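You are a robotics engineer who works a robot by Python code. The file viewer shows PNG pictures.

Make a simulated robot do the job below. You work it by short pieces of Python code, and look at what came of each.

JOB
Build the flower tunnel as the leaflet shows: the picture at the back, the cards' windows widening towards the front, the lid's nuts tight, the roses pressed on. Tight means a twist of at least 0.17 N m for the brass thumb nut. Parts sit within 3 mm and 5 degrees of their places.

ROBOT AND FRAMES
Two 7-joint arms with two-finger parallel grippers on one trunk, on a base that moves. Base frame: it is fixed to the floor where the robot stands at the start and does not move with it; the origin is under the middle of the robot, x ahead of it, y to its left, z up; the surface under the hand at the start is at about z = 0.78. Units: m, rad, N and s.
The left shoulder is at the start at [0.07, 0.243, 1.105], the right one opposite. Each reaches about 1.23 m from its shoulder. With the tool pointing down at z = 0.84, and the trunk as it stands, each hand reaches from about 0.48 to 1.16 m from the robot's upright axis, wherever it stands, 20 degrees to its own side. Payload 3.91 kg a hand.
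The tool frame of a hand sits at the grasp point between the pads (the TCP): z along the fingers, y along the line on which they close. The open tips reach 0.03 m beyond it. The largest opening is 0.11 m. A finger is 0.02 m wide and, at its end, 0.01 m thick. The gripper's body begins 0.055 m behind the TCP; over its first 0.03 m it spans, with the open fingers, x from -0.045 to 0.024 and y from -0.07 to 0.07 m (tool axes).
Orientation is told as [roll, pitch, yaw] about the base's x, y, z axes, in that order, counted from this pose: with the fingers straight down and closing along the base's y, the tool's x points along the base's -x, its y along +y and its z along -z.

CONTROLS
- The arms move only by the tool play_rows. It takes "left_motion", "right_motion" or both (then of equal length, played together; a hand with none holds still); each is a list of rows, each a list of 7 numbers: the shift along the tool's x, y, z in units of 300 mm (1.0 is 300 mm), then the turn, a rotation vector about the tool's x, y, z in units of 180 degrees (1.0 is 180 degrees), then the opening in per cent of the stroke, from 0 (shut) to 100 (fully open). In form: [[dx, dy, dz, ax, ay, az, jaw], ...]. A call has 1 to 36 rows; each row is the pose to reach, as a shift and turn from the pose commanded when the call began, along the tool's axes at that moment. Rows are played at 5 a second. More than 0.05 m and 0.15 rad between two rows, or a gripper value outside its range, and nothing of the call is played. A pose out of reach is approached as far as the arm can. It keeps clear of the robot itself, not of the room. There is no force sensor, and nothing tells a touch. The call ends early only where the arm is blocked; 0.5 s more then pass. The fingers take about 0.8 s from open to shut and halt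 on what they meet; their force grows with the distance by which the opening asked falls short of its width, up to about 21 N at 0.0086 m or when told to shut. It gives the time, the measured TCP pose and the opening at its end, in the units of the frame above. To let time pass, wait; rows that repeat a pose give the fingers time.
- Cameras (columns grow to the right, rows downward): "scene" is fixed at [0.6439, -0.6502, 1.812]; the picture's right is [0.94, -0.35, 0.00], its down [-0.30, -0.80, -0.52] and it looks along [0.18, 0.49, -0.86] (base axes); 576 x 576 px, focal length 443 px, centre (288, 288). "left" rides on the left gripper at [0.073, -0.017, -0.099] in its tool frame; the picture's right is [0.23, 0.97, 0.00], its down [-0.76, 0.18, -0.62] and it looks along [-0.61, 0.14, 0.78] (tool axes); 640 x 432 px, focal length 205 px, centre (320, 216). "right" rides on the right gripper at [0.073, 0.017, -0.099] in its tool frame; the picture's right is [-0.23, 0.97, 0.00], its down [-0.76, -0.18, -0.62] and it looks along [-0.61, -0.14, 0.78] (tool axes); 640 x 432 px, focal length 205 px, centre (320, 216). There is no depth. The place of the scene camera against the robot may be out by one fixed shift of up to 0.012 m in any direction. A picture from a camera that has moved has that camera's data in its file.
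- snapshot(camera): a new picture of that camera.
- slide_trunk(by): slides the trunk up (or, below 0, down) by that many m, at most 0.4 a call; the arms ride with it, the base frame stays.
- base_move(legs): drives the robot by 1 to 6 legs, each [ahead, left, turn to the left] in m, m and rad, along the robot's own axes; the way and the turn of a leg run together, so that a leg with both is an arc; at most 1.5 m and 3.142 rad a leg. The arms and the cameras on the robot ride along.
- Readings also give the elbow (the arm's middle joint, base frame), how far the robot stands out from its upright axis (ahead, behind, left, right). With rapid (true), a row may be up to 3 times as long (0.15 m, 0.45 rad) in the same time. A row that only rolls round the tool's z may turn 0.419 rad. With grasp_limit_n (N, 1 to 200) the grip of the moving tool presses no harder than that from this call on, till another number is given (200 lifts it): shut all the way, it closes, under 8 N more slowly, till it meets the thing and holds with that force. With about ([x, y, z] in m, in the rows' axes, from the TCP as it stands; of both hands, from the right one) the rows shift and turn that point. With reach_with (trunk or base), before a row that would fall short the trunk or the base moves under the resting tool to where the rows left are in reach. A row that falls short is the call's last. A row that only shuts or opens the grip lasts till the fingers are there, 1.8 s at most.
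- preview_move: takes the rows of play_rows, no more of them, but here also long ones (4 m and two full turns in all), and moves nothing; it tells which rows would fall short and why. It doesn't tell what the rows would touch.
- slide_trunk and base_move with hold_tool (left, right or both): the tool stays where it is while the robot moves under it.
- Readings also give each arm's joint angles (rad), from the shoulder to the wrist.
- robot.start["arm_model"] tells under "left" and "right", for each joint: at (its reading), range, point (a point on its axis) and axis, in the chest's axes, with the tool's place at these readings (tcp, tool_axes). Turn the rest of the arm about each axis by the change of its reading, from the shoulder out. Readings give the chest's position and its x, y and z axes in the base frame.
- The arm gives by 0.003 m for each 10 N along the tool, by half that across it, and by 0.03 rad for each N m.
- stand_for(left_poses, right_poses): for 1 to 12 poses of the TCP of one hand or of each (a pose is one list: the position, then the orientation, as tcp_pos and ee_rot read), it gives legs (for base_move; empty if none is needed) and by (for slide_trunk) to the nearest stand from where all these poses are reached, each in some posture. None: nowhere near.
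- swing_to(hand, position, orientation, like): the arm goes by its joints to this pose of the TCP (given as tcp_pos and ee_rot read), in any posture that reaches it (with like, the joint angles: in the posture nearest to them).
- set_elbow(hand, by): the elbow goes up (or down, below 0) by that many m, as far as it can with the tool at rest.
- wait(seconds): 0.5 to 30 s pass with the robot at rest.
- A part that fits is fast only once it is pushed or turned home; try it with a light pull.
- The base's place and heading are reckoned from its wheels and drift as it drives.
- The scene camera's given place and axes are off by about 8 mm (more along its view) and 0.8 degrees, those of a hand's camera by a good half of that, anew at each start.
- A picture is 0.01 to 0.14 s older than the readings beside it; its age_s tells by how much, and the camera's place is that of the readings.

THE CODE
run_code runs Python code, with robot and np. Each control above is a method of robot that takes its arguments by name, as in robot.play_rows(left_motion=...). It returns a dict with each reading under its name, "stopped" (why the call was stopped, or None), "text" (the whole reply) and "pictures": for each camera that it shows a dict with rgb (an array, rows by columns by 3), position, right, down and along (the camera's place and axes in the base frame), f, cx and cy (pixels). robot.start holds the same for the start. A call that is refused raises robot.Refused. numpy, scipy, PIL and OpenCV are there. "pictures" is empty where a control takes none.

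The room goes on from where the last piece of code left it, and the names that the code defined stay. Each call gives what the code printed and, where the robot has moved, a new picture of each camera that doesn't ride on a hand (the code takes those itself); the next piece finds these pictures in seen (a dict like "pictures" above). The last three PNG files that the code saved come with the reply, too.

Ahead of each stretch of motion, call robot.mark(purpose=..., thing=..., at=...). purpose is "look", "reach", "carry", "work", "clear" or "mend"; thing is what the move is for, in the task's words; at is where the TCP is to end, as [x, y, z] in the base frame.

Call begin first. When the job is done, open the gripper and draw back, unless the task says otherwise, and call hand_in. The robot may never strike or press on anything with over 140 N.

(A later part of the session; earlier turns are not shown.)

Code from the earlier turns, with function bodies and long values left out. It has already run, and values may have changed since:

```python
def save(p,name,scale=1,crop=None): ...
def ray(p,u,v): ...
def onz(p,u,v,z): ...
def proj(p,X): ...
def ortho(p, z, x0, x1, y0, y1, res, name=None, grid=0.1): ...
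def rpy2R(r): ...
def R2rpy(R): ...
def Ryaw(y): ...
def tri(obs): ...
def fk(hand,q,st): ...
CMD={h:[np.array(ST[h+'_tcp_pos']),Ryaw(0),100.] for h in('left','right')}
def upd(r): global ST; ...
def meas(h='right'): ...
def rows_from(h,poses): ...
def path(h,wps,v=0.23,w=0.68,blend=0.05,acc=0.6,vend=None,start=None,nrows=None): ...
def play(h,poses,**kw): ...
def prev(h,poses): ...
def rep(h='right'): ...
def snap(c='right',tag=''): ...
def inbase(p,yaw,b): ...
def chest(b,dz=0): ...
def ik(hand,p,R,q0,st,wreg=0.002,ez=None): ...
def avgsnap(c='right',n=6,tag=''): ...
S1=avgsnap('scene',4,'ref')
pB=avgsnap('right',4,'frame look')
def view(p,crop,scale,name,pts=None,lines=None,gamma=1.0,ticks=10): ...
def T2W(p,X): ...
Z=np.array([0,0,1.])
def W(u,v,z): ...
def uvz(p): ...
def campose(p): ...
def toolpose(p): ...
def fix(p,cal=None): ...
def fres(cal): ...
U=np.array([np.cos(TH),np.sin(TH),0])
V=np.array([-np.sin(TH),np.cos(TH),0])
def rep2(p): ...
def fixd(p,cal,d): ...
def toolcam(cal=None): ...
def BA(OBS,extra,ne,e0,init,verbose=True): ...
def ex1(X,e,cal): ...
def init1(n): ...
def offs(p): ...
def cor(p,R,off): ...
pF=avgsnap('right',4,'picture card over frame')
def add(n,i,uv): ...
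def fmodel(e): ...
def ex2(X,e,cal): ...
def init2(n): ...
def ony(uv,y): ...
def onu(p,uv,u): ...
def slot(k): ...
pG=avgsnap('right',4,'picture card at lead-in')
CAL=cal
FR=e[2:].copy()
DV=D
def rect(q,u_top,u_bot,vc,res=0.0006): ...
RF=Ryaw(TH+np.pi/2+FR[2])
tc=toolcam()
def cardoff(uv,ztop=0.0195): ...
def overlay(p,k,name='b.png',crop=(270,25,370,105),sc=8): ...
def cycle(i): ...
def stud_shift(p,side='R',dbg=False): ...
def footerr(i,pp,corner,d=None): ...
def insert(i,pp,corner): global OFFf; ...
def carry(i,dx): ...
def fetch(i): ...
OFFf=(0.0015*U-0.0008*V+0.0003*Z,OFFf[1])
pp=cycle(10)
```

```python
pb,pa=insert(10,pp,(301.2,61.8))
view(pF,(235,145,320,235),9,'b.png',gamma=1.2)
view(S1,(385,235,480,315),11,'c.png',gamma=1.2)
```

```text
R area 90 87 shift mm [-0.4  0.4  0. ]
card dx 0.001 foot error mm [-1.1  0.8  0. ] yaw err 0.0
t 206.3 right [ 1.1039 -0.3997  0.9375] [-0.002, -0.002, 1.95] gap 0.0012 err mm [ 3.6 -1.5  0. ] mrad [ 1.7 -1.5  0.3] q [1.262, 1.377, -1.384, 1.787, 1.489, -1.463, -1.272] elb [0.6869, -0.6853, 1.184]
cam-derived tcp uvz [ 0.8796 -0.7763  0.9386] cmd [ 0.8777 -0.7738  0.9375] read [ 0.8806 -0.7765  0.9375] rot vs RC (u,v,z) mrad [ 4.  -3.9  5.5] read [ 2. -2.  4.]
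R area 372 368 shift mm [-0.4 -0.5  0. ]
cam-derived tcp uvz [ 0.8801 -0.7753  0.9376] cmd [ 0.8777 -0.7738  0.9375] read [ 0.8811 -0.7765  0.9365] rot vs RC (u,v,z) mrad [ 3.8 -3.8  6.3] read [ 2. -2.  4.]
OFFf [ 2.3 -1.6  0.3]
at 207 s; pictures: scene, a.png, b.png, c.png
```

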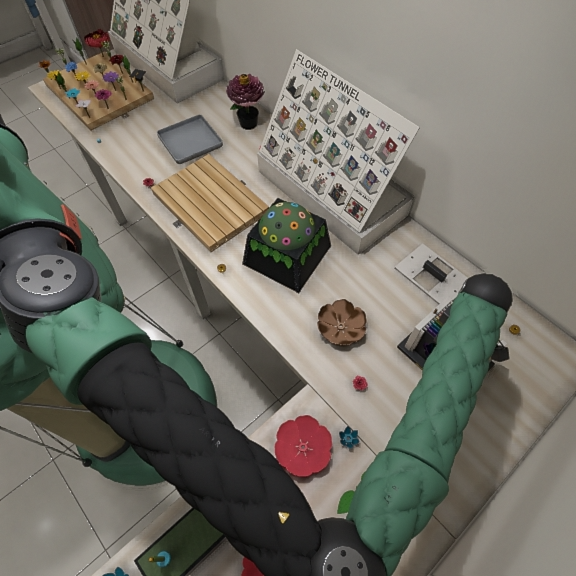

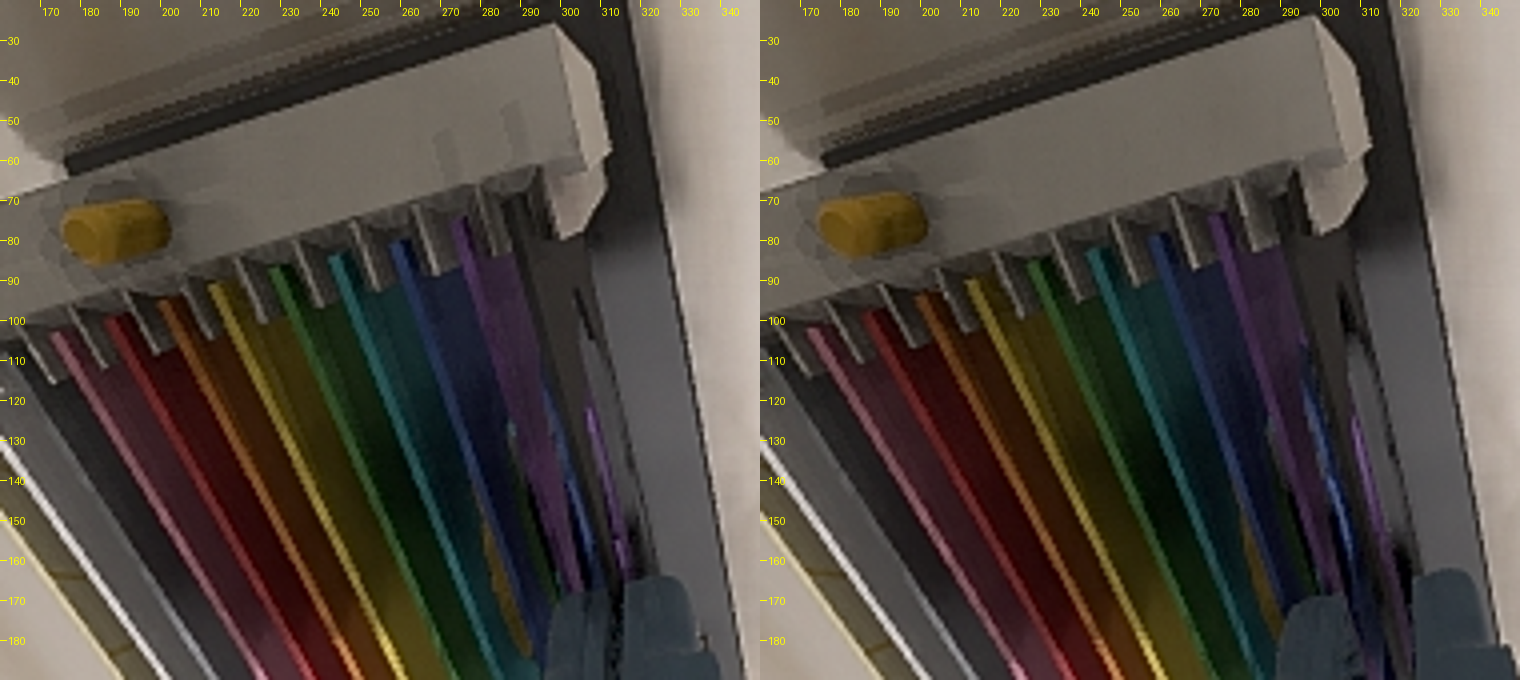

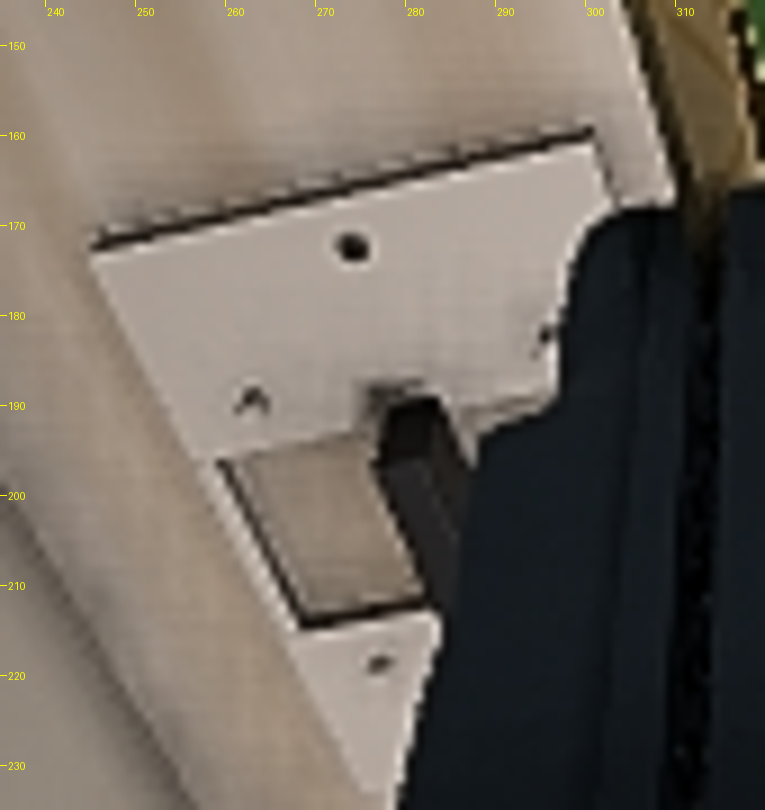

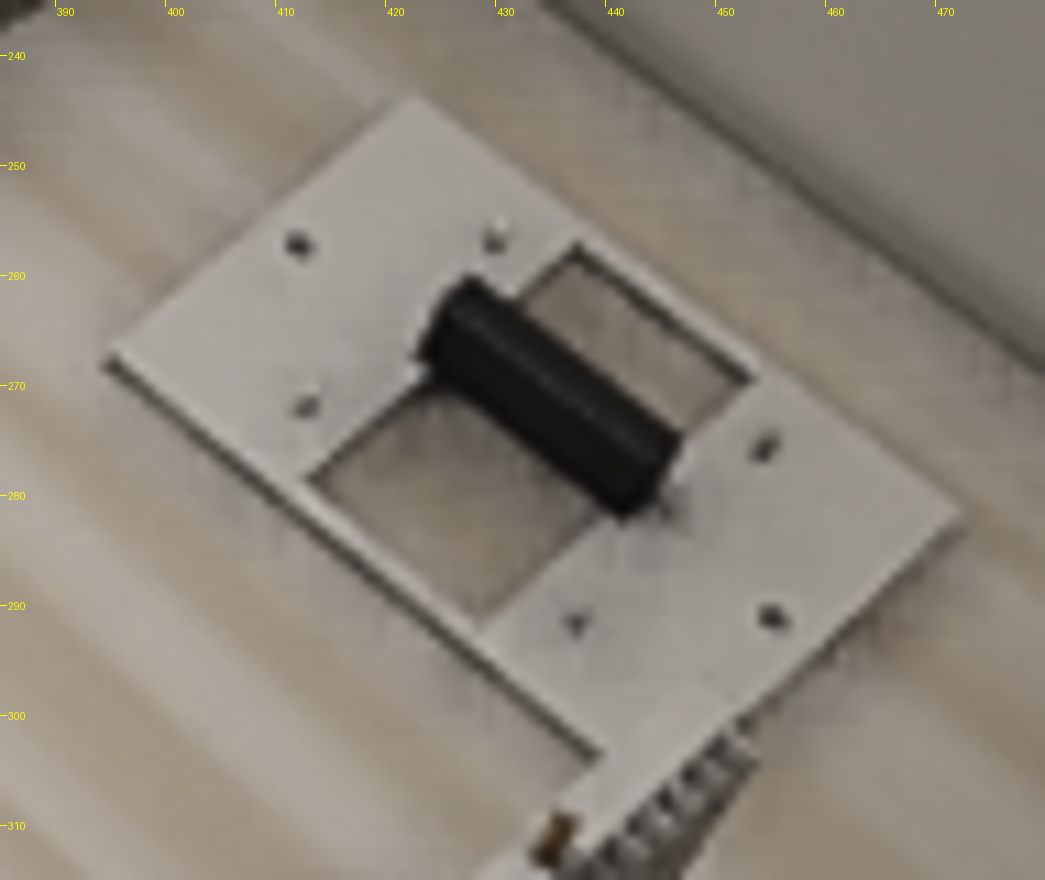

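```python
q=fixd(pF,CAL,DV[pF['id']])
for uv in[(300.8,160.5),(245.0,173.0),(274.2,172.4),(259.0,195.7),(268.5,215.0)]: print(uvz(onz(q,*uv,0.785)).round(4))
c0=CMD['right'][0]
g=W(1.094,-0.607,0.915);p,R=cor(g,RF,OFFf)
robot.mark(purpose='reach',thing='lid',at=[float(x) for x in W(1.094,-0.607,0.82)])
ps=path('right',[(np.r_[c0[:2],1.0],None,20),(np.r_[p[:2],0.985],R,38),(p,R,38,0.1)],blend=[0.035,0.045])
print(prev('right',ps))
r=play('right',ps);rep()
pL=avgsnap('right',4,'above lid');rep2(pL);save(pL,'r.png',2);view(pL,(230,40,420,240),6,'b.png',gamma=1.0)
```

```text
[ 1.0351 -0.6898  0.785 ]
[ 1.1542 -0.6898  0.785 ]
[ 1.0954 -0.6774  0.785 ]
[ 1.1489 -0.6316  0.785 ]
[ 1.1492 -0.5753  0.785 ]
every row is in reach
t 210.8 right [ 1.2422 -0.1659  0.9153] [-0.001, 0.0, 1.95] gap 0.0417 err mm [ 4.6 -2.7  0.6] mrad [-0.6 -1.3  0.4] q [1.309, 0.901, -1.381, 1.461, 1.408, -1.529, -1.133] elb [0.8691, -0.5097, 1.1323]
cam-derived tcp uvz [ 1.0925 -0.6089  0.9142] cmd [ 1.0917 -0.6054  0.9147] read [ 1.095  -0.6096  0.9153] rot vs RC (u,v,z) mrad [-0.2 -2.9  5.9] read [ 0. -1.  4.]
at 211 s; pictures: scene, r.png, b.png
```

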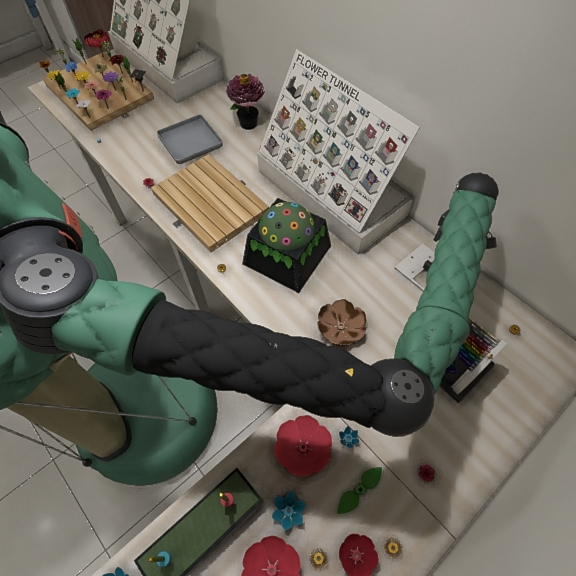

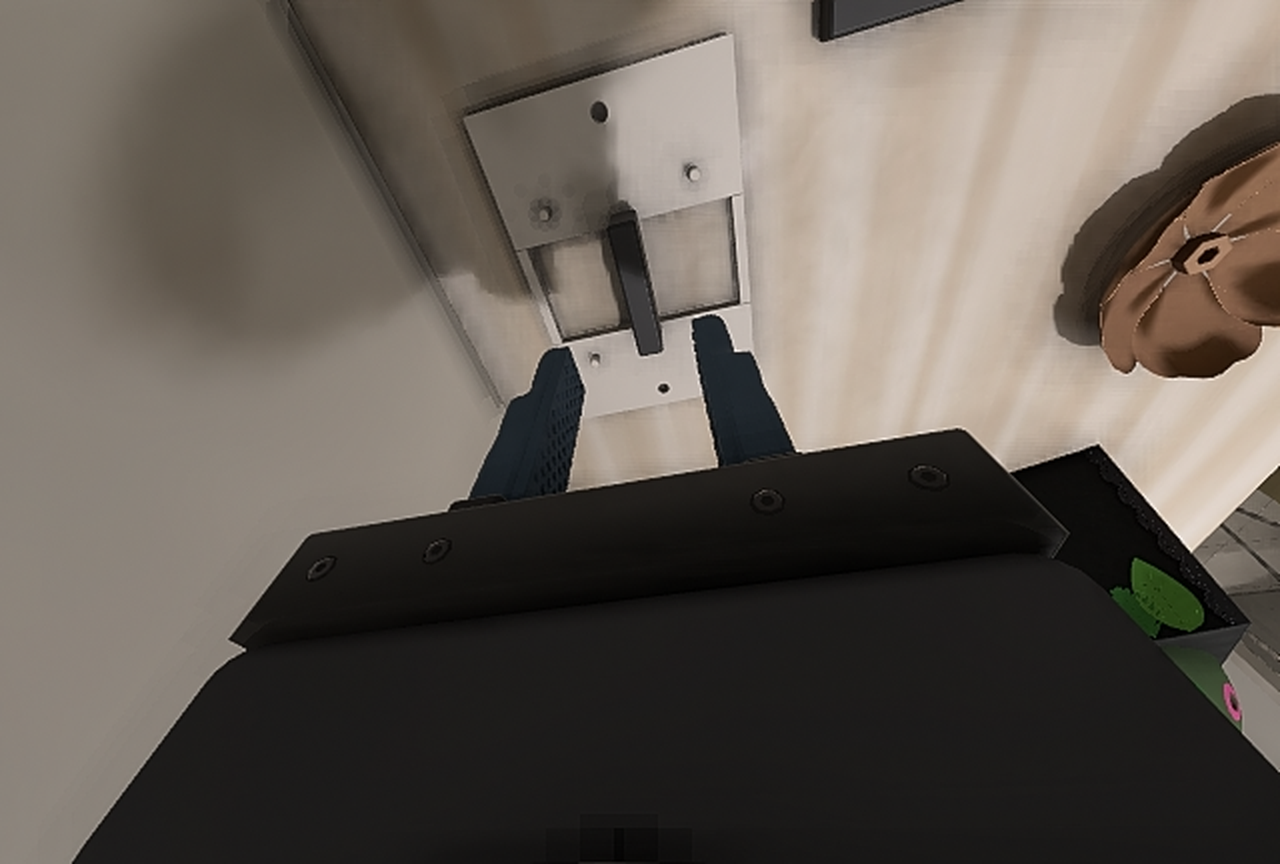

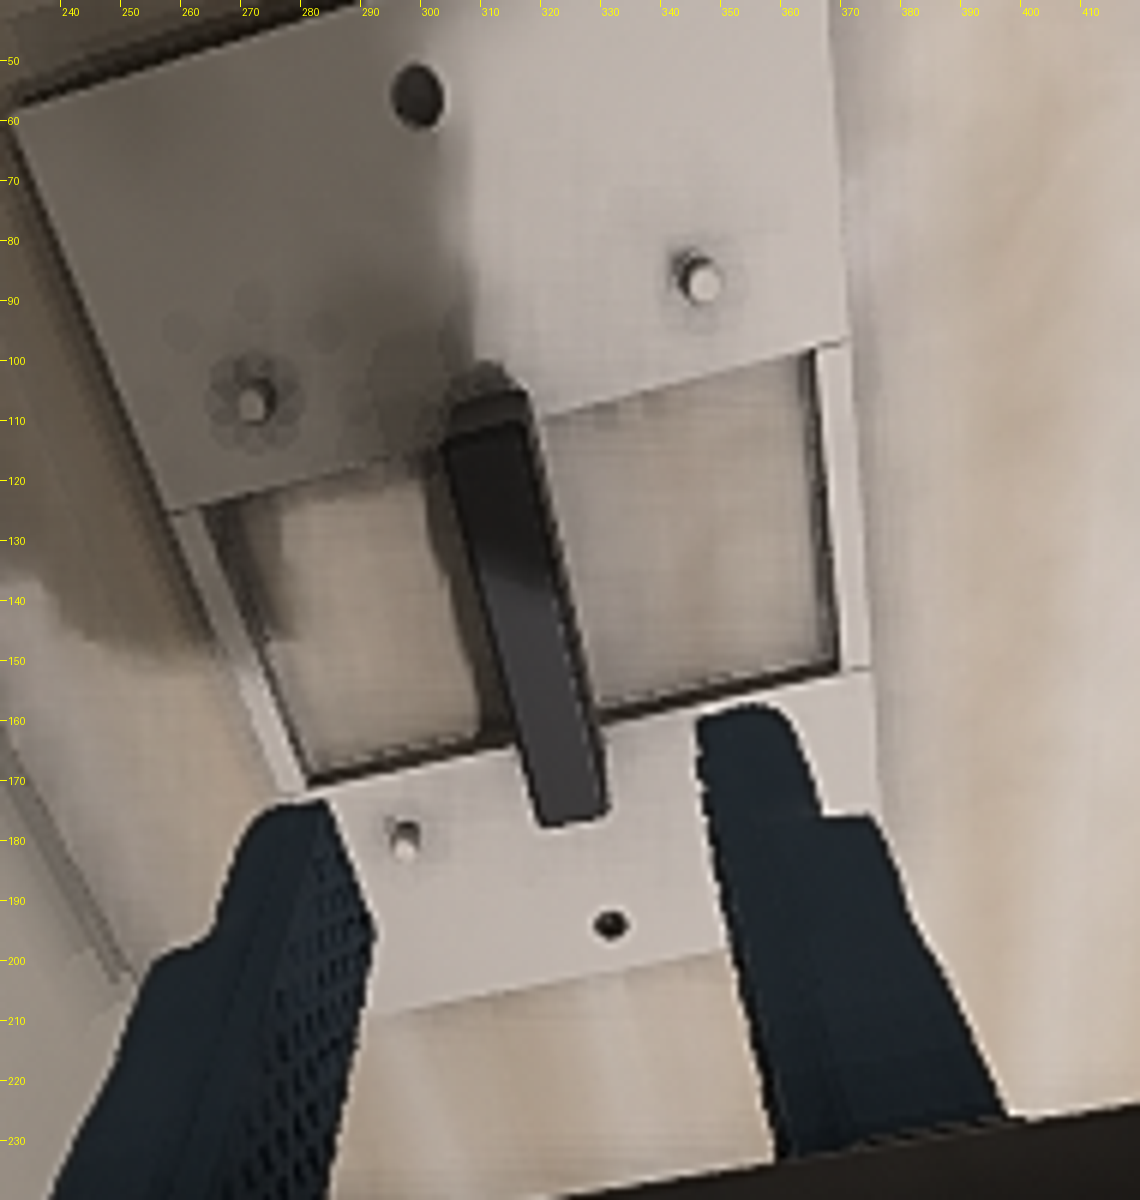

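```python
qF=fixd(pF,CAL,DV[pF['id']]);qL=fix(pL)
for n,a,b_ in [('holeR',(274.2,172.4),(299.7,55.9)),('BR',(245,173),(231.6,58.2)),('FR',(300.8,160.5),(366.5,17.3)),('wBR',(259,195.7),(263.5,124.3)),('wBL',(268.5,215),(281.3,171.3)),('hBR',(276.5,196.7),(304,113.5)),('pegBR',(263,191),(272.2,107.5))]:
    X_,res=tri([(qF,*a),(qL,*b_)]);print(n,uvz(X_).round(4),res)
for z in (0.784,0.787):
    h1,h2=[uvz(onz(qL,*uv,z)) for uv in[(299.7,55.9),(331.9,194.0)]];print(z,'holes',h1.round(4),h2.round(4),np.linalg.norm(h1-h2),((h1+h2)/2).round(4),'yaw',np.arctan2(-(h2-h1)[0],(h2-h1)[1]))
    print('  win',[uvz(onz(qL,*uv,z)).round(4)[:2] for uv in[(263.5,124.3),(365.8,98.0),(370,151.8),(281.3,171.3)]])
    print('  corners',[uvz(onz(qL,*uv,z)).round(4)[:2] for uv in[(231.6,58.2),(366.5,17.3)]])
for z in(0.791,0.795): print(z,'pegs',[uvz(onz(qL,*uv,z)).round(4)[:2] for uv in[(272.2,107.5),(347.3,87.2),(297.6,181.0)]])
for z in(0.805,0.81,0.815): print(z,'handle',[uvz(onz(qL,*uv,z)).round(4)[:2] for uv in[(304,113.5),(317.8,109.8),(331.5,175.5),(320,178)]])
```

```text
holeR [ 1.0933 -0.6792  0.7896] [array([0.2, 0.1]), array([-0.5, -0.2])]
BR [ 1.1524 -0.6909  0.788 ] [array([ 0.1, -0. ]), array([-0.3, -0. ])]
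FR [ 1.0342 -0.6908  0.7881] [array([0.2, 0.1]), array([-0.4, -0.3])]
wBR [ 1.1466 -0.6334  0.7885] [array([0.3, 0. ]), array([-0.6, -0.1])]
wBL [ 1.1455 -0.5796  0.7915] [array([0.2, 0.1]), array([-0.5, -0.2])]
hBR [ 1.0985 -0.6397  0.8182] [array([0.2, 0.1]), array([-0.3, -0.2])]
pegBR [ 1.1295 -0.6474  0.7972] [array([0.2, 0. ]), array([-0.4, -0.1])]
0.784 holes [ 1.0934 -0.679   0.784 ] [ 1.0926 -0.5295  0.784 ] 0.14954397452292098 [ 1.093  -0.6042  0.784 ] yaw 0.005278243510506821
  win [array([ 1.1474, -0.6322]), array([ 1.0387, -0.6327]), array([ 1.0386, -0.5765]), array([ 1.1474, -0.576 ])]
  corners [array([ 1.1534, -0.691 ]), array([ 1.0332, -0.6907])]
0.787 holes [ 1.0931 -0.679   0.787 ] [ 1.0923 -0.5314  0.787 ] 0.14761126899043847 [ 1.0927 -0.6052  0.787 ] yaw 0.005278243510507816
  win [array([ 1.1465, -0.6328]), array([ 1.0391, -0.6333]), array([ 1.0391, -0.5778]), array([ 1.1464, -0.5773])]
  corners [array([ 1.1524, -0.6909]), array([ 1.0337, -0.6906])]
0.791 pegs [array([ 1.1307, -0.6464]), array([ 1.0559, -0.6469]), array([ 1.1299, -0.5621])]
0.795 pegs [array([ 1.1297, -0.6469]), array([ 1.0562, -0.6474]), array([ 1.1289, -0.5642])]
0.805 handle [array([ 1.0998, -0.6369]), array([ 1.0864, -0.6371]), array([ 1.0867, -0.5675]), array([ 1.1002, -0.5673])]
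0.81 handle [array([ 1.0992, -0.6379]), array([ 1.0862, -0.6381]), array([ 1.0865, -0.5701]), array([ 1.0996, -0.57  ])]
0.815 handle [array([ 1.0987, -0.6389]), array([ 1.0859, -0.639 ]), array([ 1.0862, -0.5728]), array([ 1.099 , -0.5726])]
at 211 s; pictures: none, as the robot has not moved
```

```python
g=W(1.0927,-0.6052,0.823);p=g-0.0012*U+0.0025*V;R=CMD['right'][1]
ps=path('right',[(p+0.03*Z,R,32,0.15),(p,R,25,0.07)],blend=0)+[(p,R,0)]
r=play('right',ps);rep()
pM=avgsnap('right',4,'lid gripped');rep2(pM);view(pM,(170,0,470,250),4,'b.png',gamma=0.9)
```

```text
t 212.9 right [ 1.2391 -0.1625  0.8242] [0.002, 0.0, 1.951] gap 0.0135 err mm [ 2.7 -1.8  1.2] mrad [-1.7  1.5  1.4] q [1.229, 0.869, -1.419, 1.408, 1.372, -1.422, -1.147] elb [0.8674, -0.4946, 1.0989]
cam-derived tcp uvz [ 1.0928 -0.605   0.8247] cmd [ 1.0915 -0.6027  0.823 ] read [ 1.0933 -0.6053  0.8242] rot vs RC (u,v,z) mrad [1.1 0.8 7.4] read [-0.  2.  5.]
at 213 s; pictures: scene, b.png
```

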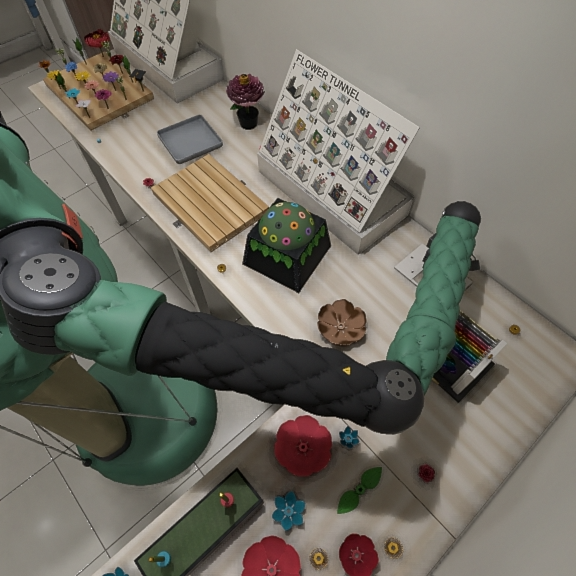

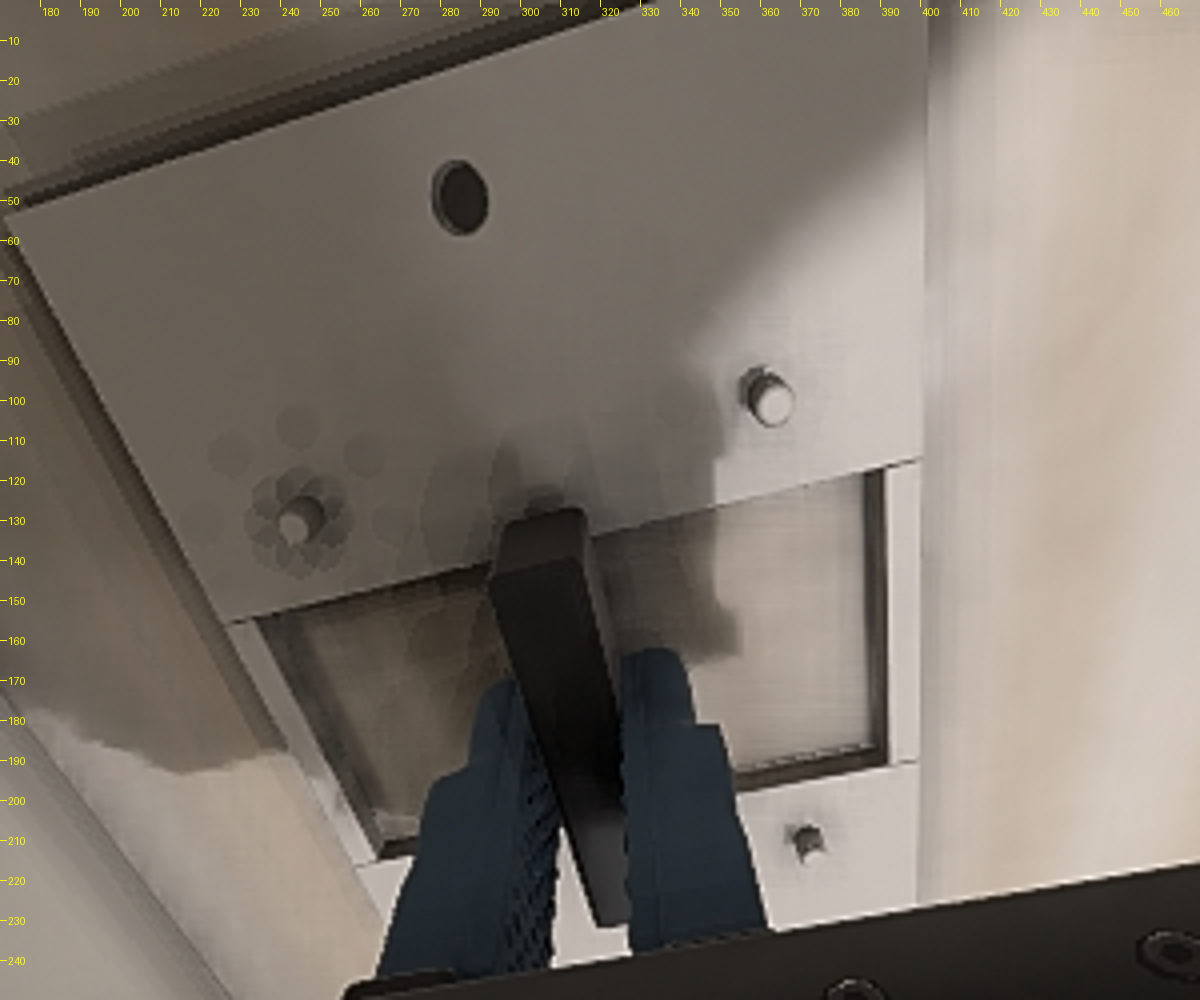

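```python
hz=0.8245-0.787
hT=onz(tc,285.0,49.3,hz);print('near hole in tool',hT, 'pegs',[onz(tc,*uv,hz-0.01).round(4) for uv in[(243.3,132.0),(363.2,101.3),(373,213.3)]])
print('edge',onz(tc,171,53.8,hz),onz(tc,330,1.5,hz),'win',[onz(tc,*uv,hz).round(4) for uv in[(232.8,154.5),(391.5,116.7),(392,191),(264.5,215)]])
cT=np.array([hT[0]-0.0739,hT[1],hz+0.004])   # lid centre, underside, in tool axes
g=W(FR[0],FR[1],0.9217+0.005)-RF@cT;print(uvz(g))
OFFf=(0.0017*U-0.001*V+0.0005*Z,OFFf[1])
p,R=cor(g,RF,OFFf);R=CMD['right'][1];c0=CMD['right'][0]
robot.mark(purpose='carry',thing='lid, onto the studs',at=[float(x) for x in np.r_[g[:2],0.946]])
ps=path('right',[(c0+0.02*Z,None,0,0.08),(np.r_[c0[:2],1.015],None,0,0.2),(np.r_[p[:2],1.015],R,0,0.18),(p,R,0,0.06)],blend=[0,0.04,0.03])
r=play('right',ps);rep()
pN=avgsnap('right',4,'lid above studs');rep2(pN);view(pN,(170,0,470,250),4,'b.png',gamma=0.9);view(pN,(265,30,305,70),20,'a.png',gamma=0.7,ticks=5)
```

```text
near hole in tool [0.07413793 0.0002931  0.0375    ] pegs [array([ 0.0425, -0.0361,  0.0275]), array([0.0424, 0.0366, 0.0275]), array([-0.0392,  0.0363,  0.0275])]
edge [ 0.08622699 -0.05942958  0.0375    ] [0.08595808 0.02689713 0.0375    ] win [array([ 0.0281, -0.0544,  0.0375]), array([0.0277, 0.0545, 0.0375]), array([-0.0283,  0.0541,  0.0375]), array([-0.0278, -0.0541,  0.0375])]
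[ 0.92993463 -0.775519    0.9682    ]
t 217.5 right [ 1.1516 -0.3817  0.969 ] [0.003, -0.001, 1.951] gap 0.0135 err mm [ 4.1 -1.3  1.3] mrad [-1.1  2.8  1.4] q [1.311, 1.29, -1.358, 1.682, 1.496, -1.539, -1.295] elb [0.728, -0.6587, 1.1786]
cam-derived tcp uvz [ 0.9311 -0.7773  0.9696] cmd [ 0.9282 -0.7745  0.9677] read [ 0.9316 -0.7772  0.969 ] rot vs RC (u,v,z) mrad [1.2 3.7 8.8] read [1. 3. 5.]
at 218 s; pictures: scene, b.png, a.png
```

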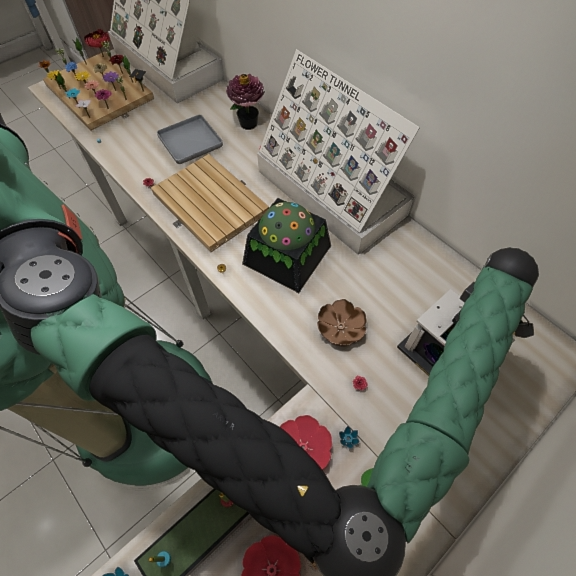

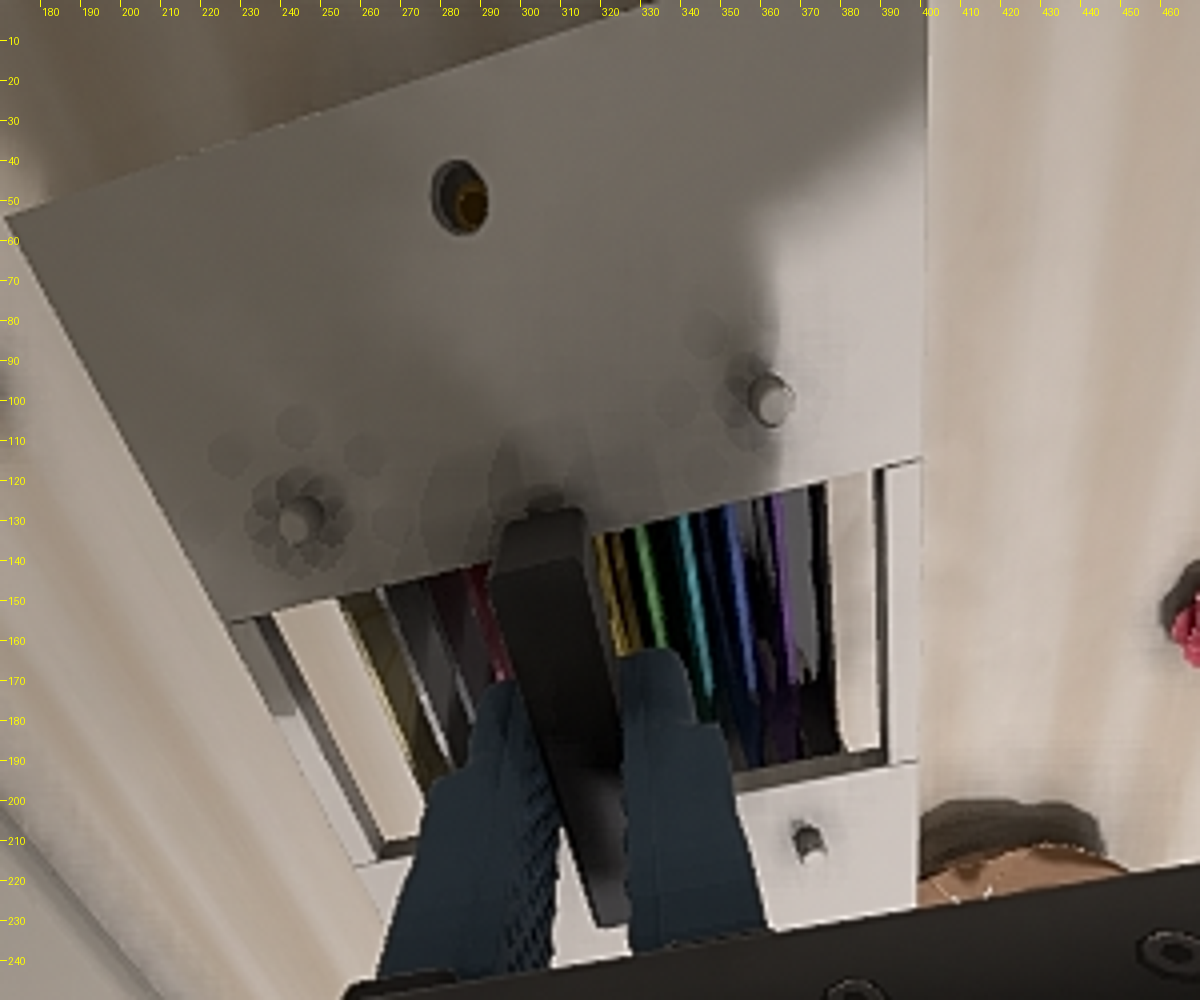

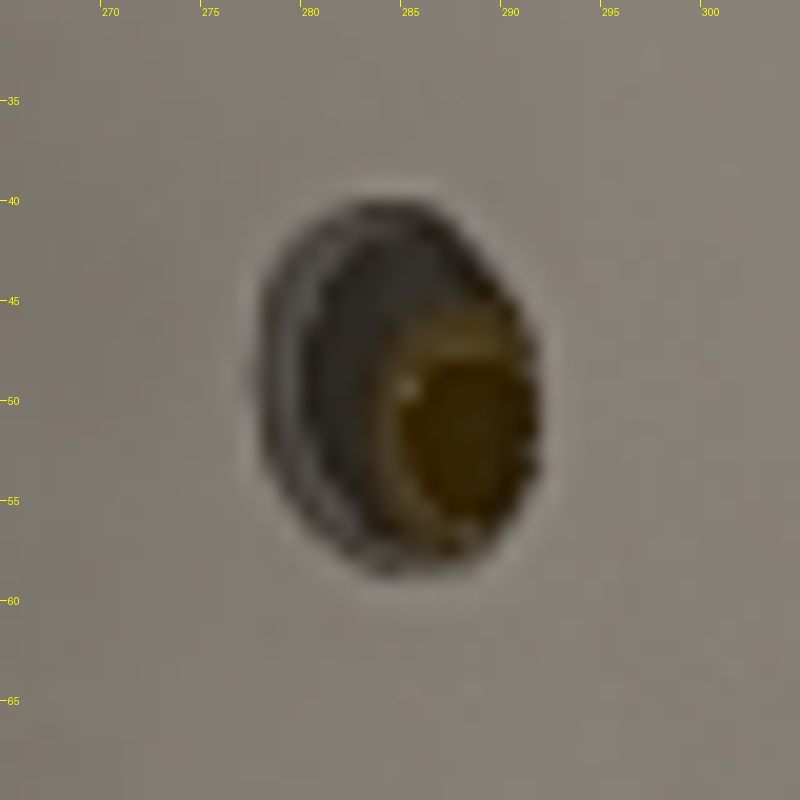

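```python
sT=onz(tc,288.4,51.8,0.0476);dT=sT-hT;dT[2]=0;dW=RF@dT;print(sT,(uvz(dW)*1e3).round(1))
p1=CMD['right'][0]+0.8*dW
pe=np.r_[p1[:2],0.9052+0.0415+0.0003-0.0012]
ps=path('right',[(p1-0.002*Z,None,0,0.02),(pe,None,0,0.025)],blend=0.001)
r=play('right',ps);rep()
pO=avgsnap('right',4,'lid down');rep2(pO);view(pO,(170,0,470,250),4,'b.png',gamma=0.9);view(pO,(265,30,305,70),20,'a.png',gamma=0.7,ticks=5)
```

```text
[0.0730036  0.00054361 0.0476    ] [-0.3  1.1  0. ]
t 218.7 right [ 1.149  -0.381   0.9488] [0.003, 0.0, 1.953] gap 0.0135 err mm [ 2.  -1.3  3. ] mrad [-2.   2.4  3.4] q [1.285, 1.29, -1.363, 1.684, 1.484, -1.51, -1.293] elb [0.7293, -0.6577, 1.1759]
cam-derived tcp uvz [ 0.9283 -0.7751  0.9492] cmd [ 0.928  -0.7736  0.9458] read [ 0.9294 -0.7756  0.9488] rot vs RC (u,v,z) mrad [0.6 2.1 7.9] read [-0.  3.  7.]
at 219 s; pictures: scene, b.png, a.png
```

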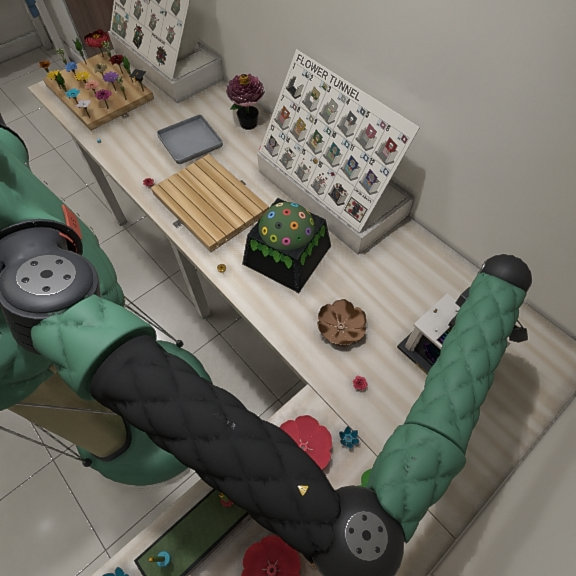

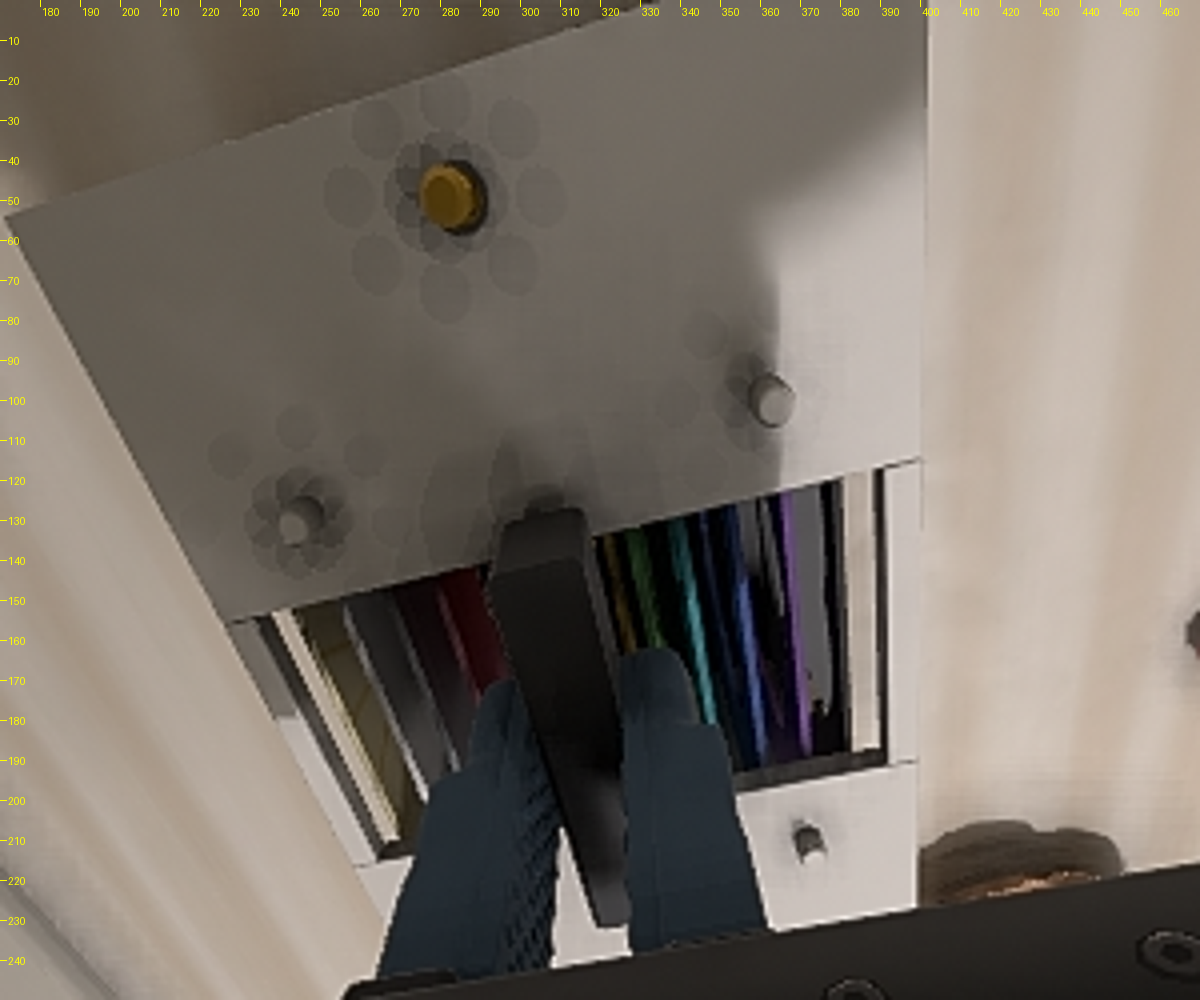

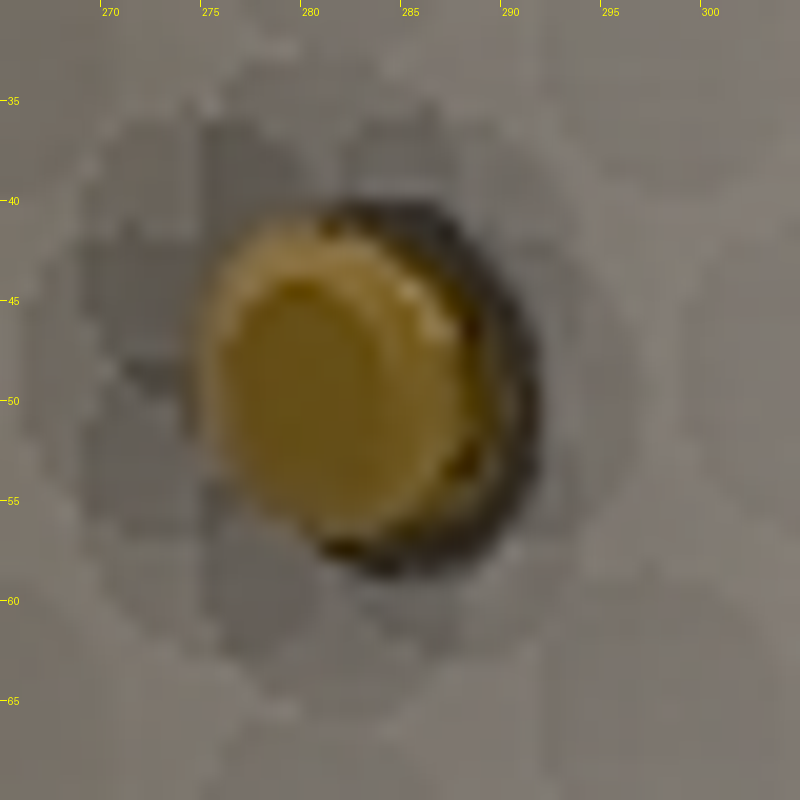

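```python
print('wall',[uvz(onz(qL,*uv,0.783)).round(3) for uv in[(145,12),(248,200)]])
c0=CMD['right'][0];R=CMD['right'][1]
robot.mark(purpose='clear',thing='lid',at=[float(x) for x in c0+0.05*Z])
play('right',[(c0,R,24)]);rep()
pP=avgsnap('right',2,'lid released');rep2(pP)
g=W(1.114,-0.848,0.875);p=g-0.0015*U+0.002*V
robot.mark(purpose='reach',thing='brass thumb nut behind the frame',at=[float(x) for x in W(1.114,-0.848,0.815)])
ps=path('right',[(np.r_[c0[:2],1.005],None,26),(np.r_[p[:2],0.995],R,36),(p+0.025*Z,R,36,0.15),(p,R,36,0.07)],blend=[0.025,0.05,0])
print(prev('right',ps))
r=play('right',ps);rep()
pQ=avgsnap('right',4,'above nut2');rep2(pQ);view(pQ,(270,110,360,200),10,'b.png',gamma=0.9);view(pP,(170,0,470,250),3,'a.png',gamma=0.9)
```

```text
wall [array([ 1.208, -0.734,  0.783]), array([ 1.207, -0.545,  0.783])]
t 219.6 right [ 1.1495 -0.3816  0.9463] [0.003, 0.0, 1.953] gap 0.0263 err mm [ 2.5 -1.9  0.5] mrad [-2.   2.4  3.4] q [1.283, 1.286, -1.363, 1.681, 1.484, -1.508, -1.293] elb [0.7276, -0.6588, 1.173]
cam-derived tcp uvz [ 0.9303 -0.777   0.9462] cmd [ 0.928  -0.7736  0.9458] read [ 0.9297 -0.7763  0.9463] rot vs RC (u,v,z) mrad [-0.5  2.2  5.9] read [-0.  3.  7.]
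every row is in reach
t 222.3 right [ 1.3484 -0.3797  0.877 ] [-0.002, 0.001, 1.953] gap 0.0395 err mm [ 3.3 -0.3  2. ] mrad [-1.1 -2.6  3.4] q [1.283, 0.913, -1.349, 1.0, 1.426, -1.463, -1.607] elb [0.861, -0.5121, 1.1279]
cam-derived tcp uvz [ 1.1141 -0.8466  0.8763] cmd [ 1.1125 -0.846   0.875 ] read [ 1.1154 -0.8475  0.877 ] rot vs RC (u,v,z) mrad [-1.6 -0.5  7.7] read [-1. -2.  7.]
at 222 s; pictures: scene, b.png, a.png
```

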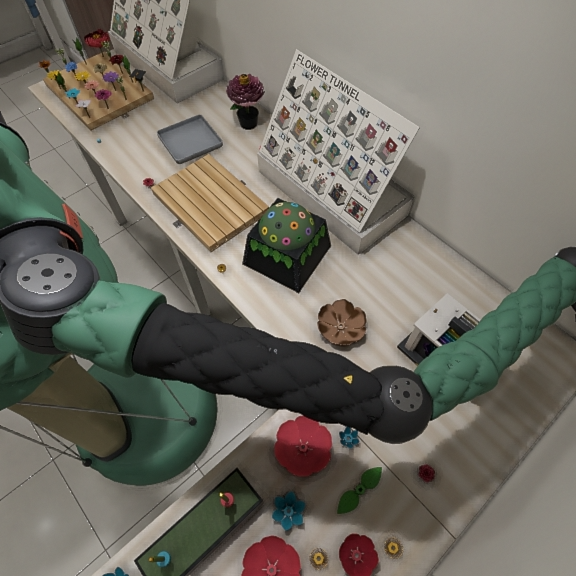

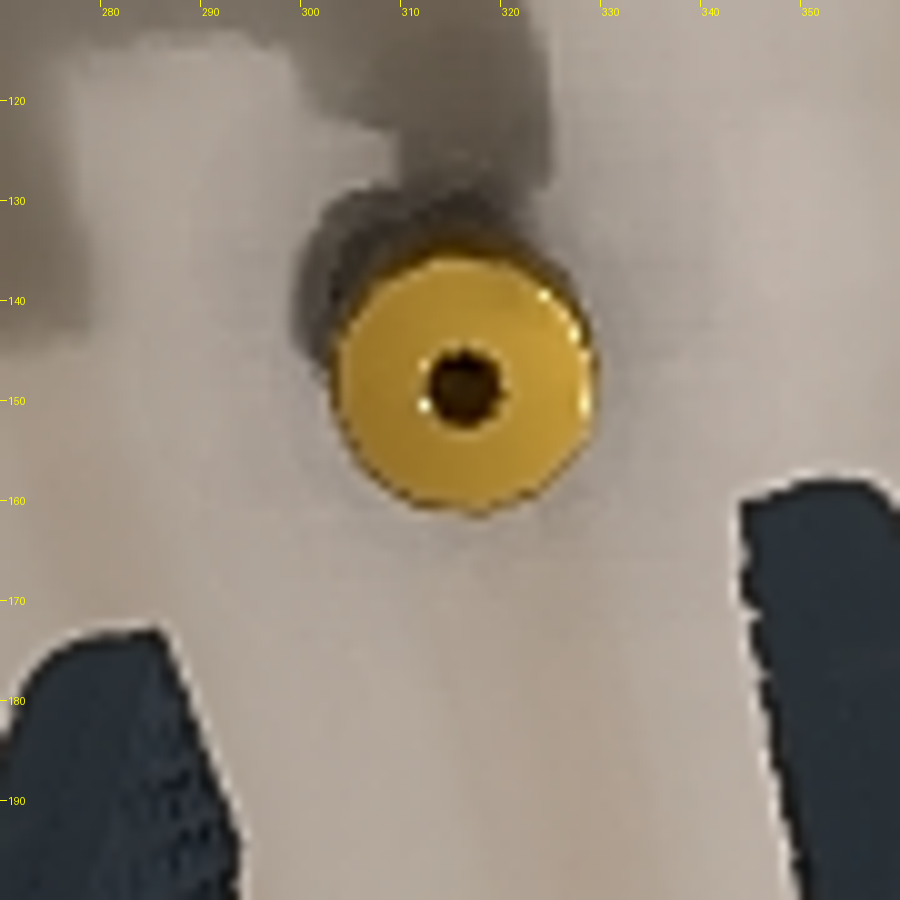

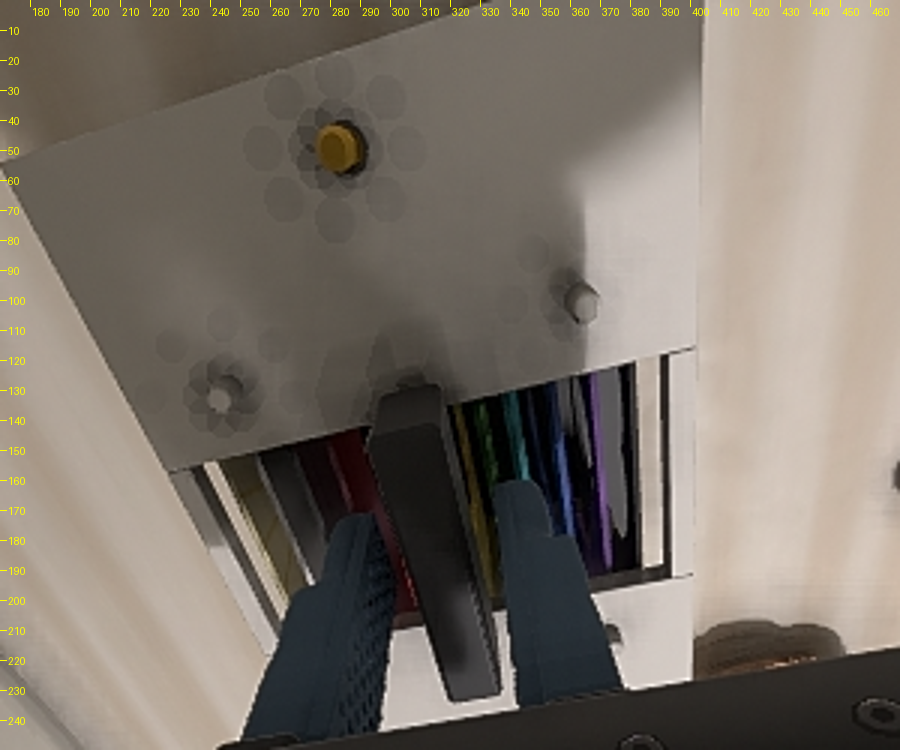

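```python
qQ=fix(pQ);qB=fixd(pB,CAL,DV[pB['id']]);qG=fix(pG)
view(pB,(150,80,185,115),20,'a.png',ticks=5);view(pF,(203,58,238,93),20,'b.png',ticks=5)
for obs in([(qQ,316.4,148.8),(qB,165.8,98)],[(qQ,316.4,148.8),(qF,220.7,77.7)],[(qQ,316.4,148.8),(qF,220.7,77.7),(qB,165.8,98)]):
    X_,res=tri(obs);print(uvz(X_).round(4),res)
for z in(0.79,0.793):
    a,b_,c_,d_=[onz(qQ,*uv,z) for uv in[(303.5,148),(329.5,148),(316,135.5),(317,161.6)]];print(z,np.linalg.norm(a-b_),np.linalg.norm(c_-d_),uvz((a+b_+c_+d_)/4).round(4),uvz(onz(qQ,316.4,148.8,z)).round(4))
    o,dd=ray(qQ,315.5,132.5);print('  bottom z',(o+dd*((c_-o)@V)/(dd@V))[2])
```

```text
[ 1.1153 -0.8481  0.7919] [array([-0.1,  0.2]), array([ 0. , -0.1])]
[ 1.1152 -0.8481  0.7911] [array([ 0.1, -0.1]), array([-0. ,  0.1])]
[ 1.1152 -0.8481  0.7918] [array([0.1, 0.1]), array([-0.2,  0.1]), array([ 0.1, -0.2])]
0.79 0.024179625421172878 0.024707631049217048 [ 1.1152 -0.8478  0.79  ] [ 1.1154 -0.8476  0.79  ]
  bottom z 0.7808134039613309
0.793 0.0237944377703219 0.02431403213293235 [ 1.1149 -0.8489  0.793 ] [ 1.1151 -0.8487  0.793 ]
  bottom z 0.7839597487985985
at 222 s; pictures: a.png, b.png
```

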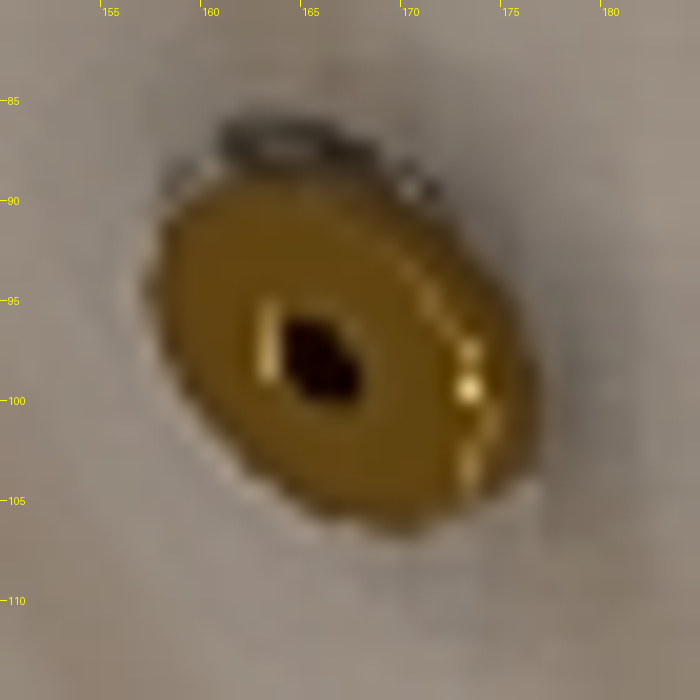

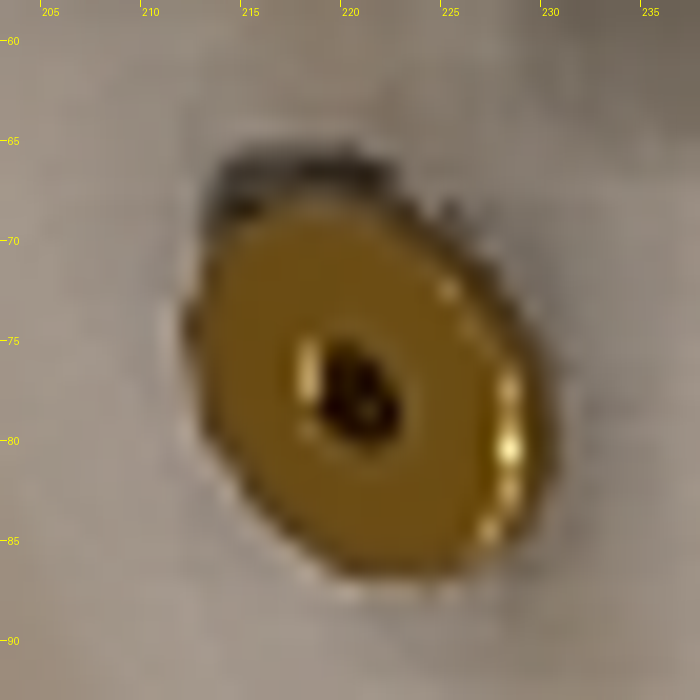

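```python
c0=CMD['right'][0];R=CMD['right'][1]
p=c0+0.0008*U-0.0012*V;p[2]=0.8132
ps=path('right',[(p+0.02*Z,R,33,0.12),(p,R,31,0.04)],blend=0)+[(p,R,0)]
r=play('right',ps);rep()
pR=avgsnap('right',4,'nut2 gripped');rep2(pR);view(pR,(270,140,360,230),10,'b.png',gamma=0.8)
```

```text
t 224.4 right [ 1.3495 -0.3798  0.8141] [0.001, 0.003, 1.954] gap 0.0221 err mm [3.2 0.4 0.9] mrad [-4.1 -0.6  4.4] q [1.234, 0.876, -1.37, 0.93, 1.435, -1.391, -1.637] elb [0.8664, -0.4993, 1.1023]
cam-derived tcp uvz [ 1.1154 -0.8492  0.8147] cmd [ 1.1133 -0.8472  0.8132] read [ 1.1164 -0.848   0.8141] rot vs RC (u,v,z) mrad [-0.5  0.6  7. ] read [-3.  1.  8.]
at 224 s; pictures: scene, b.png
```

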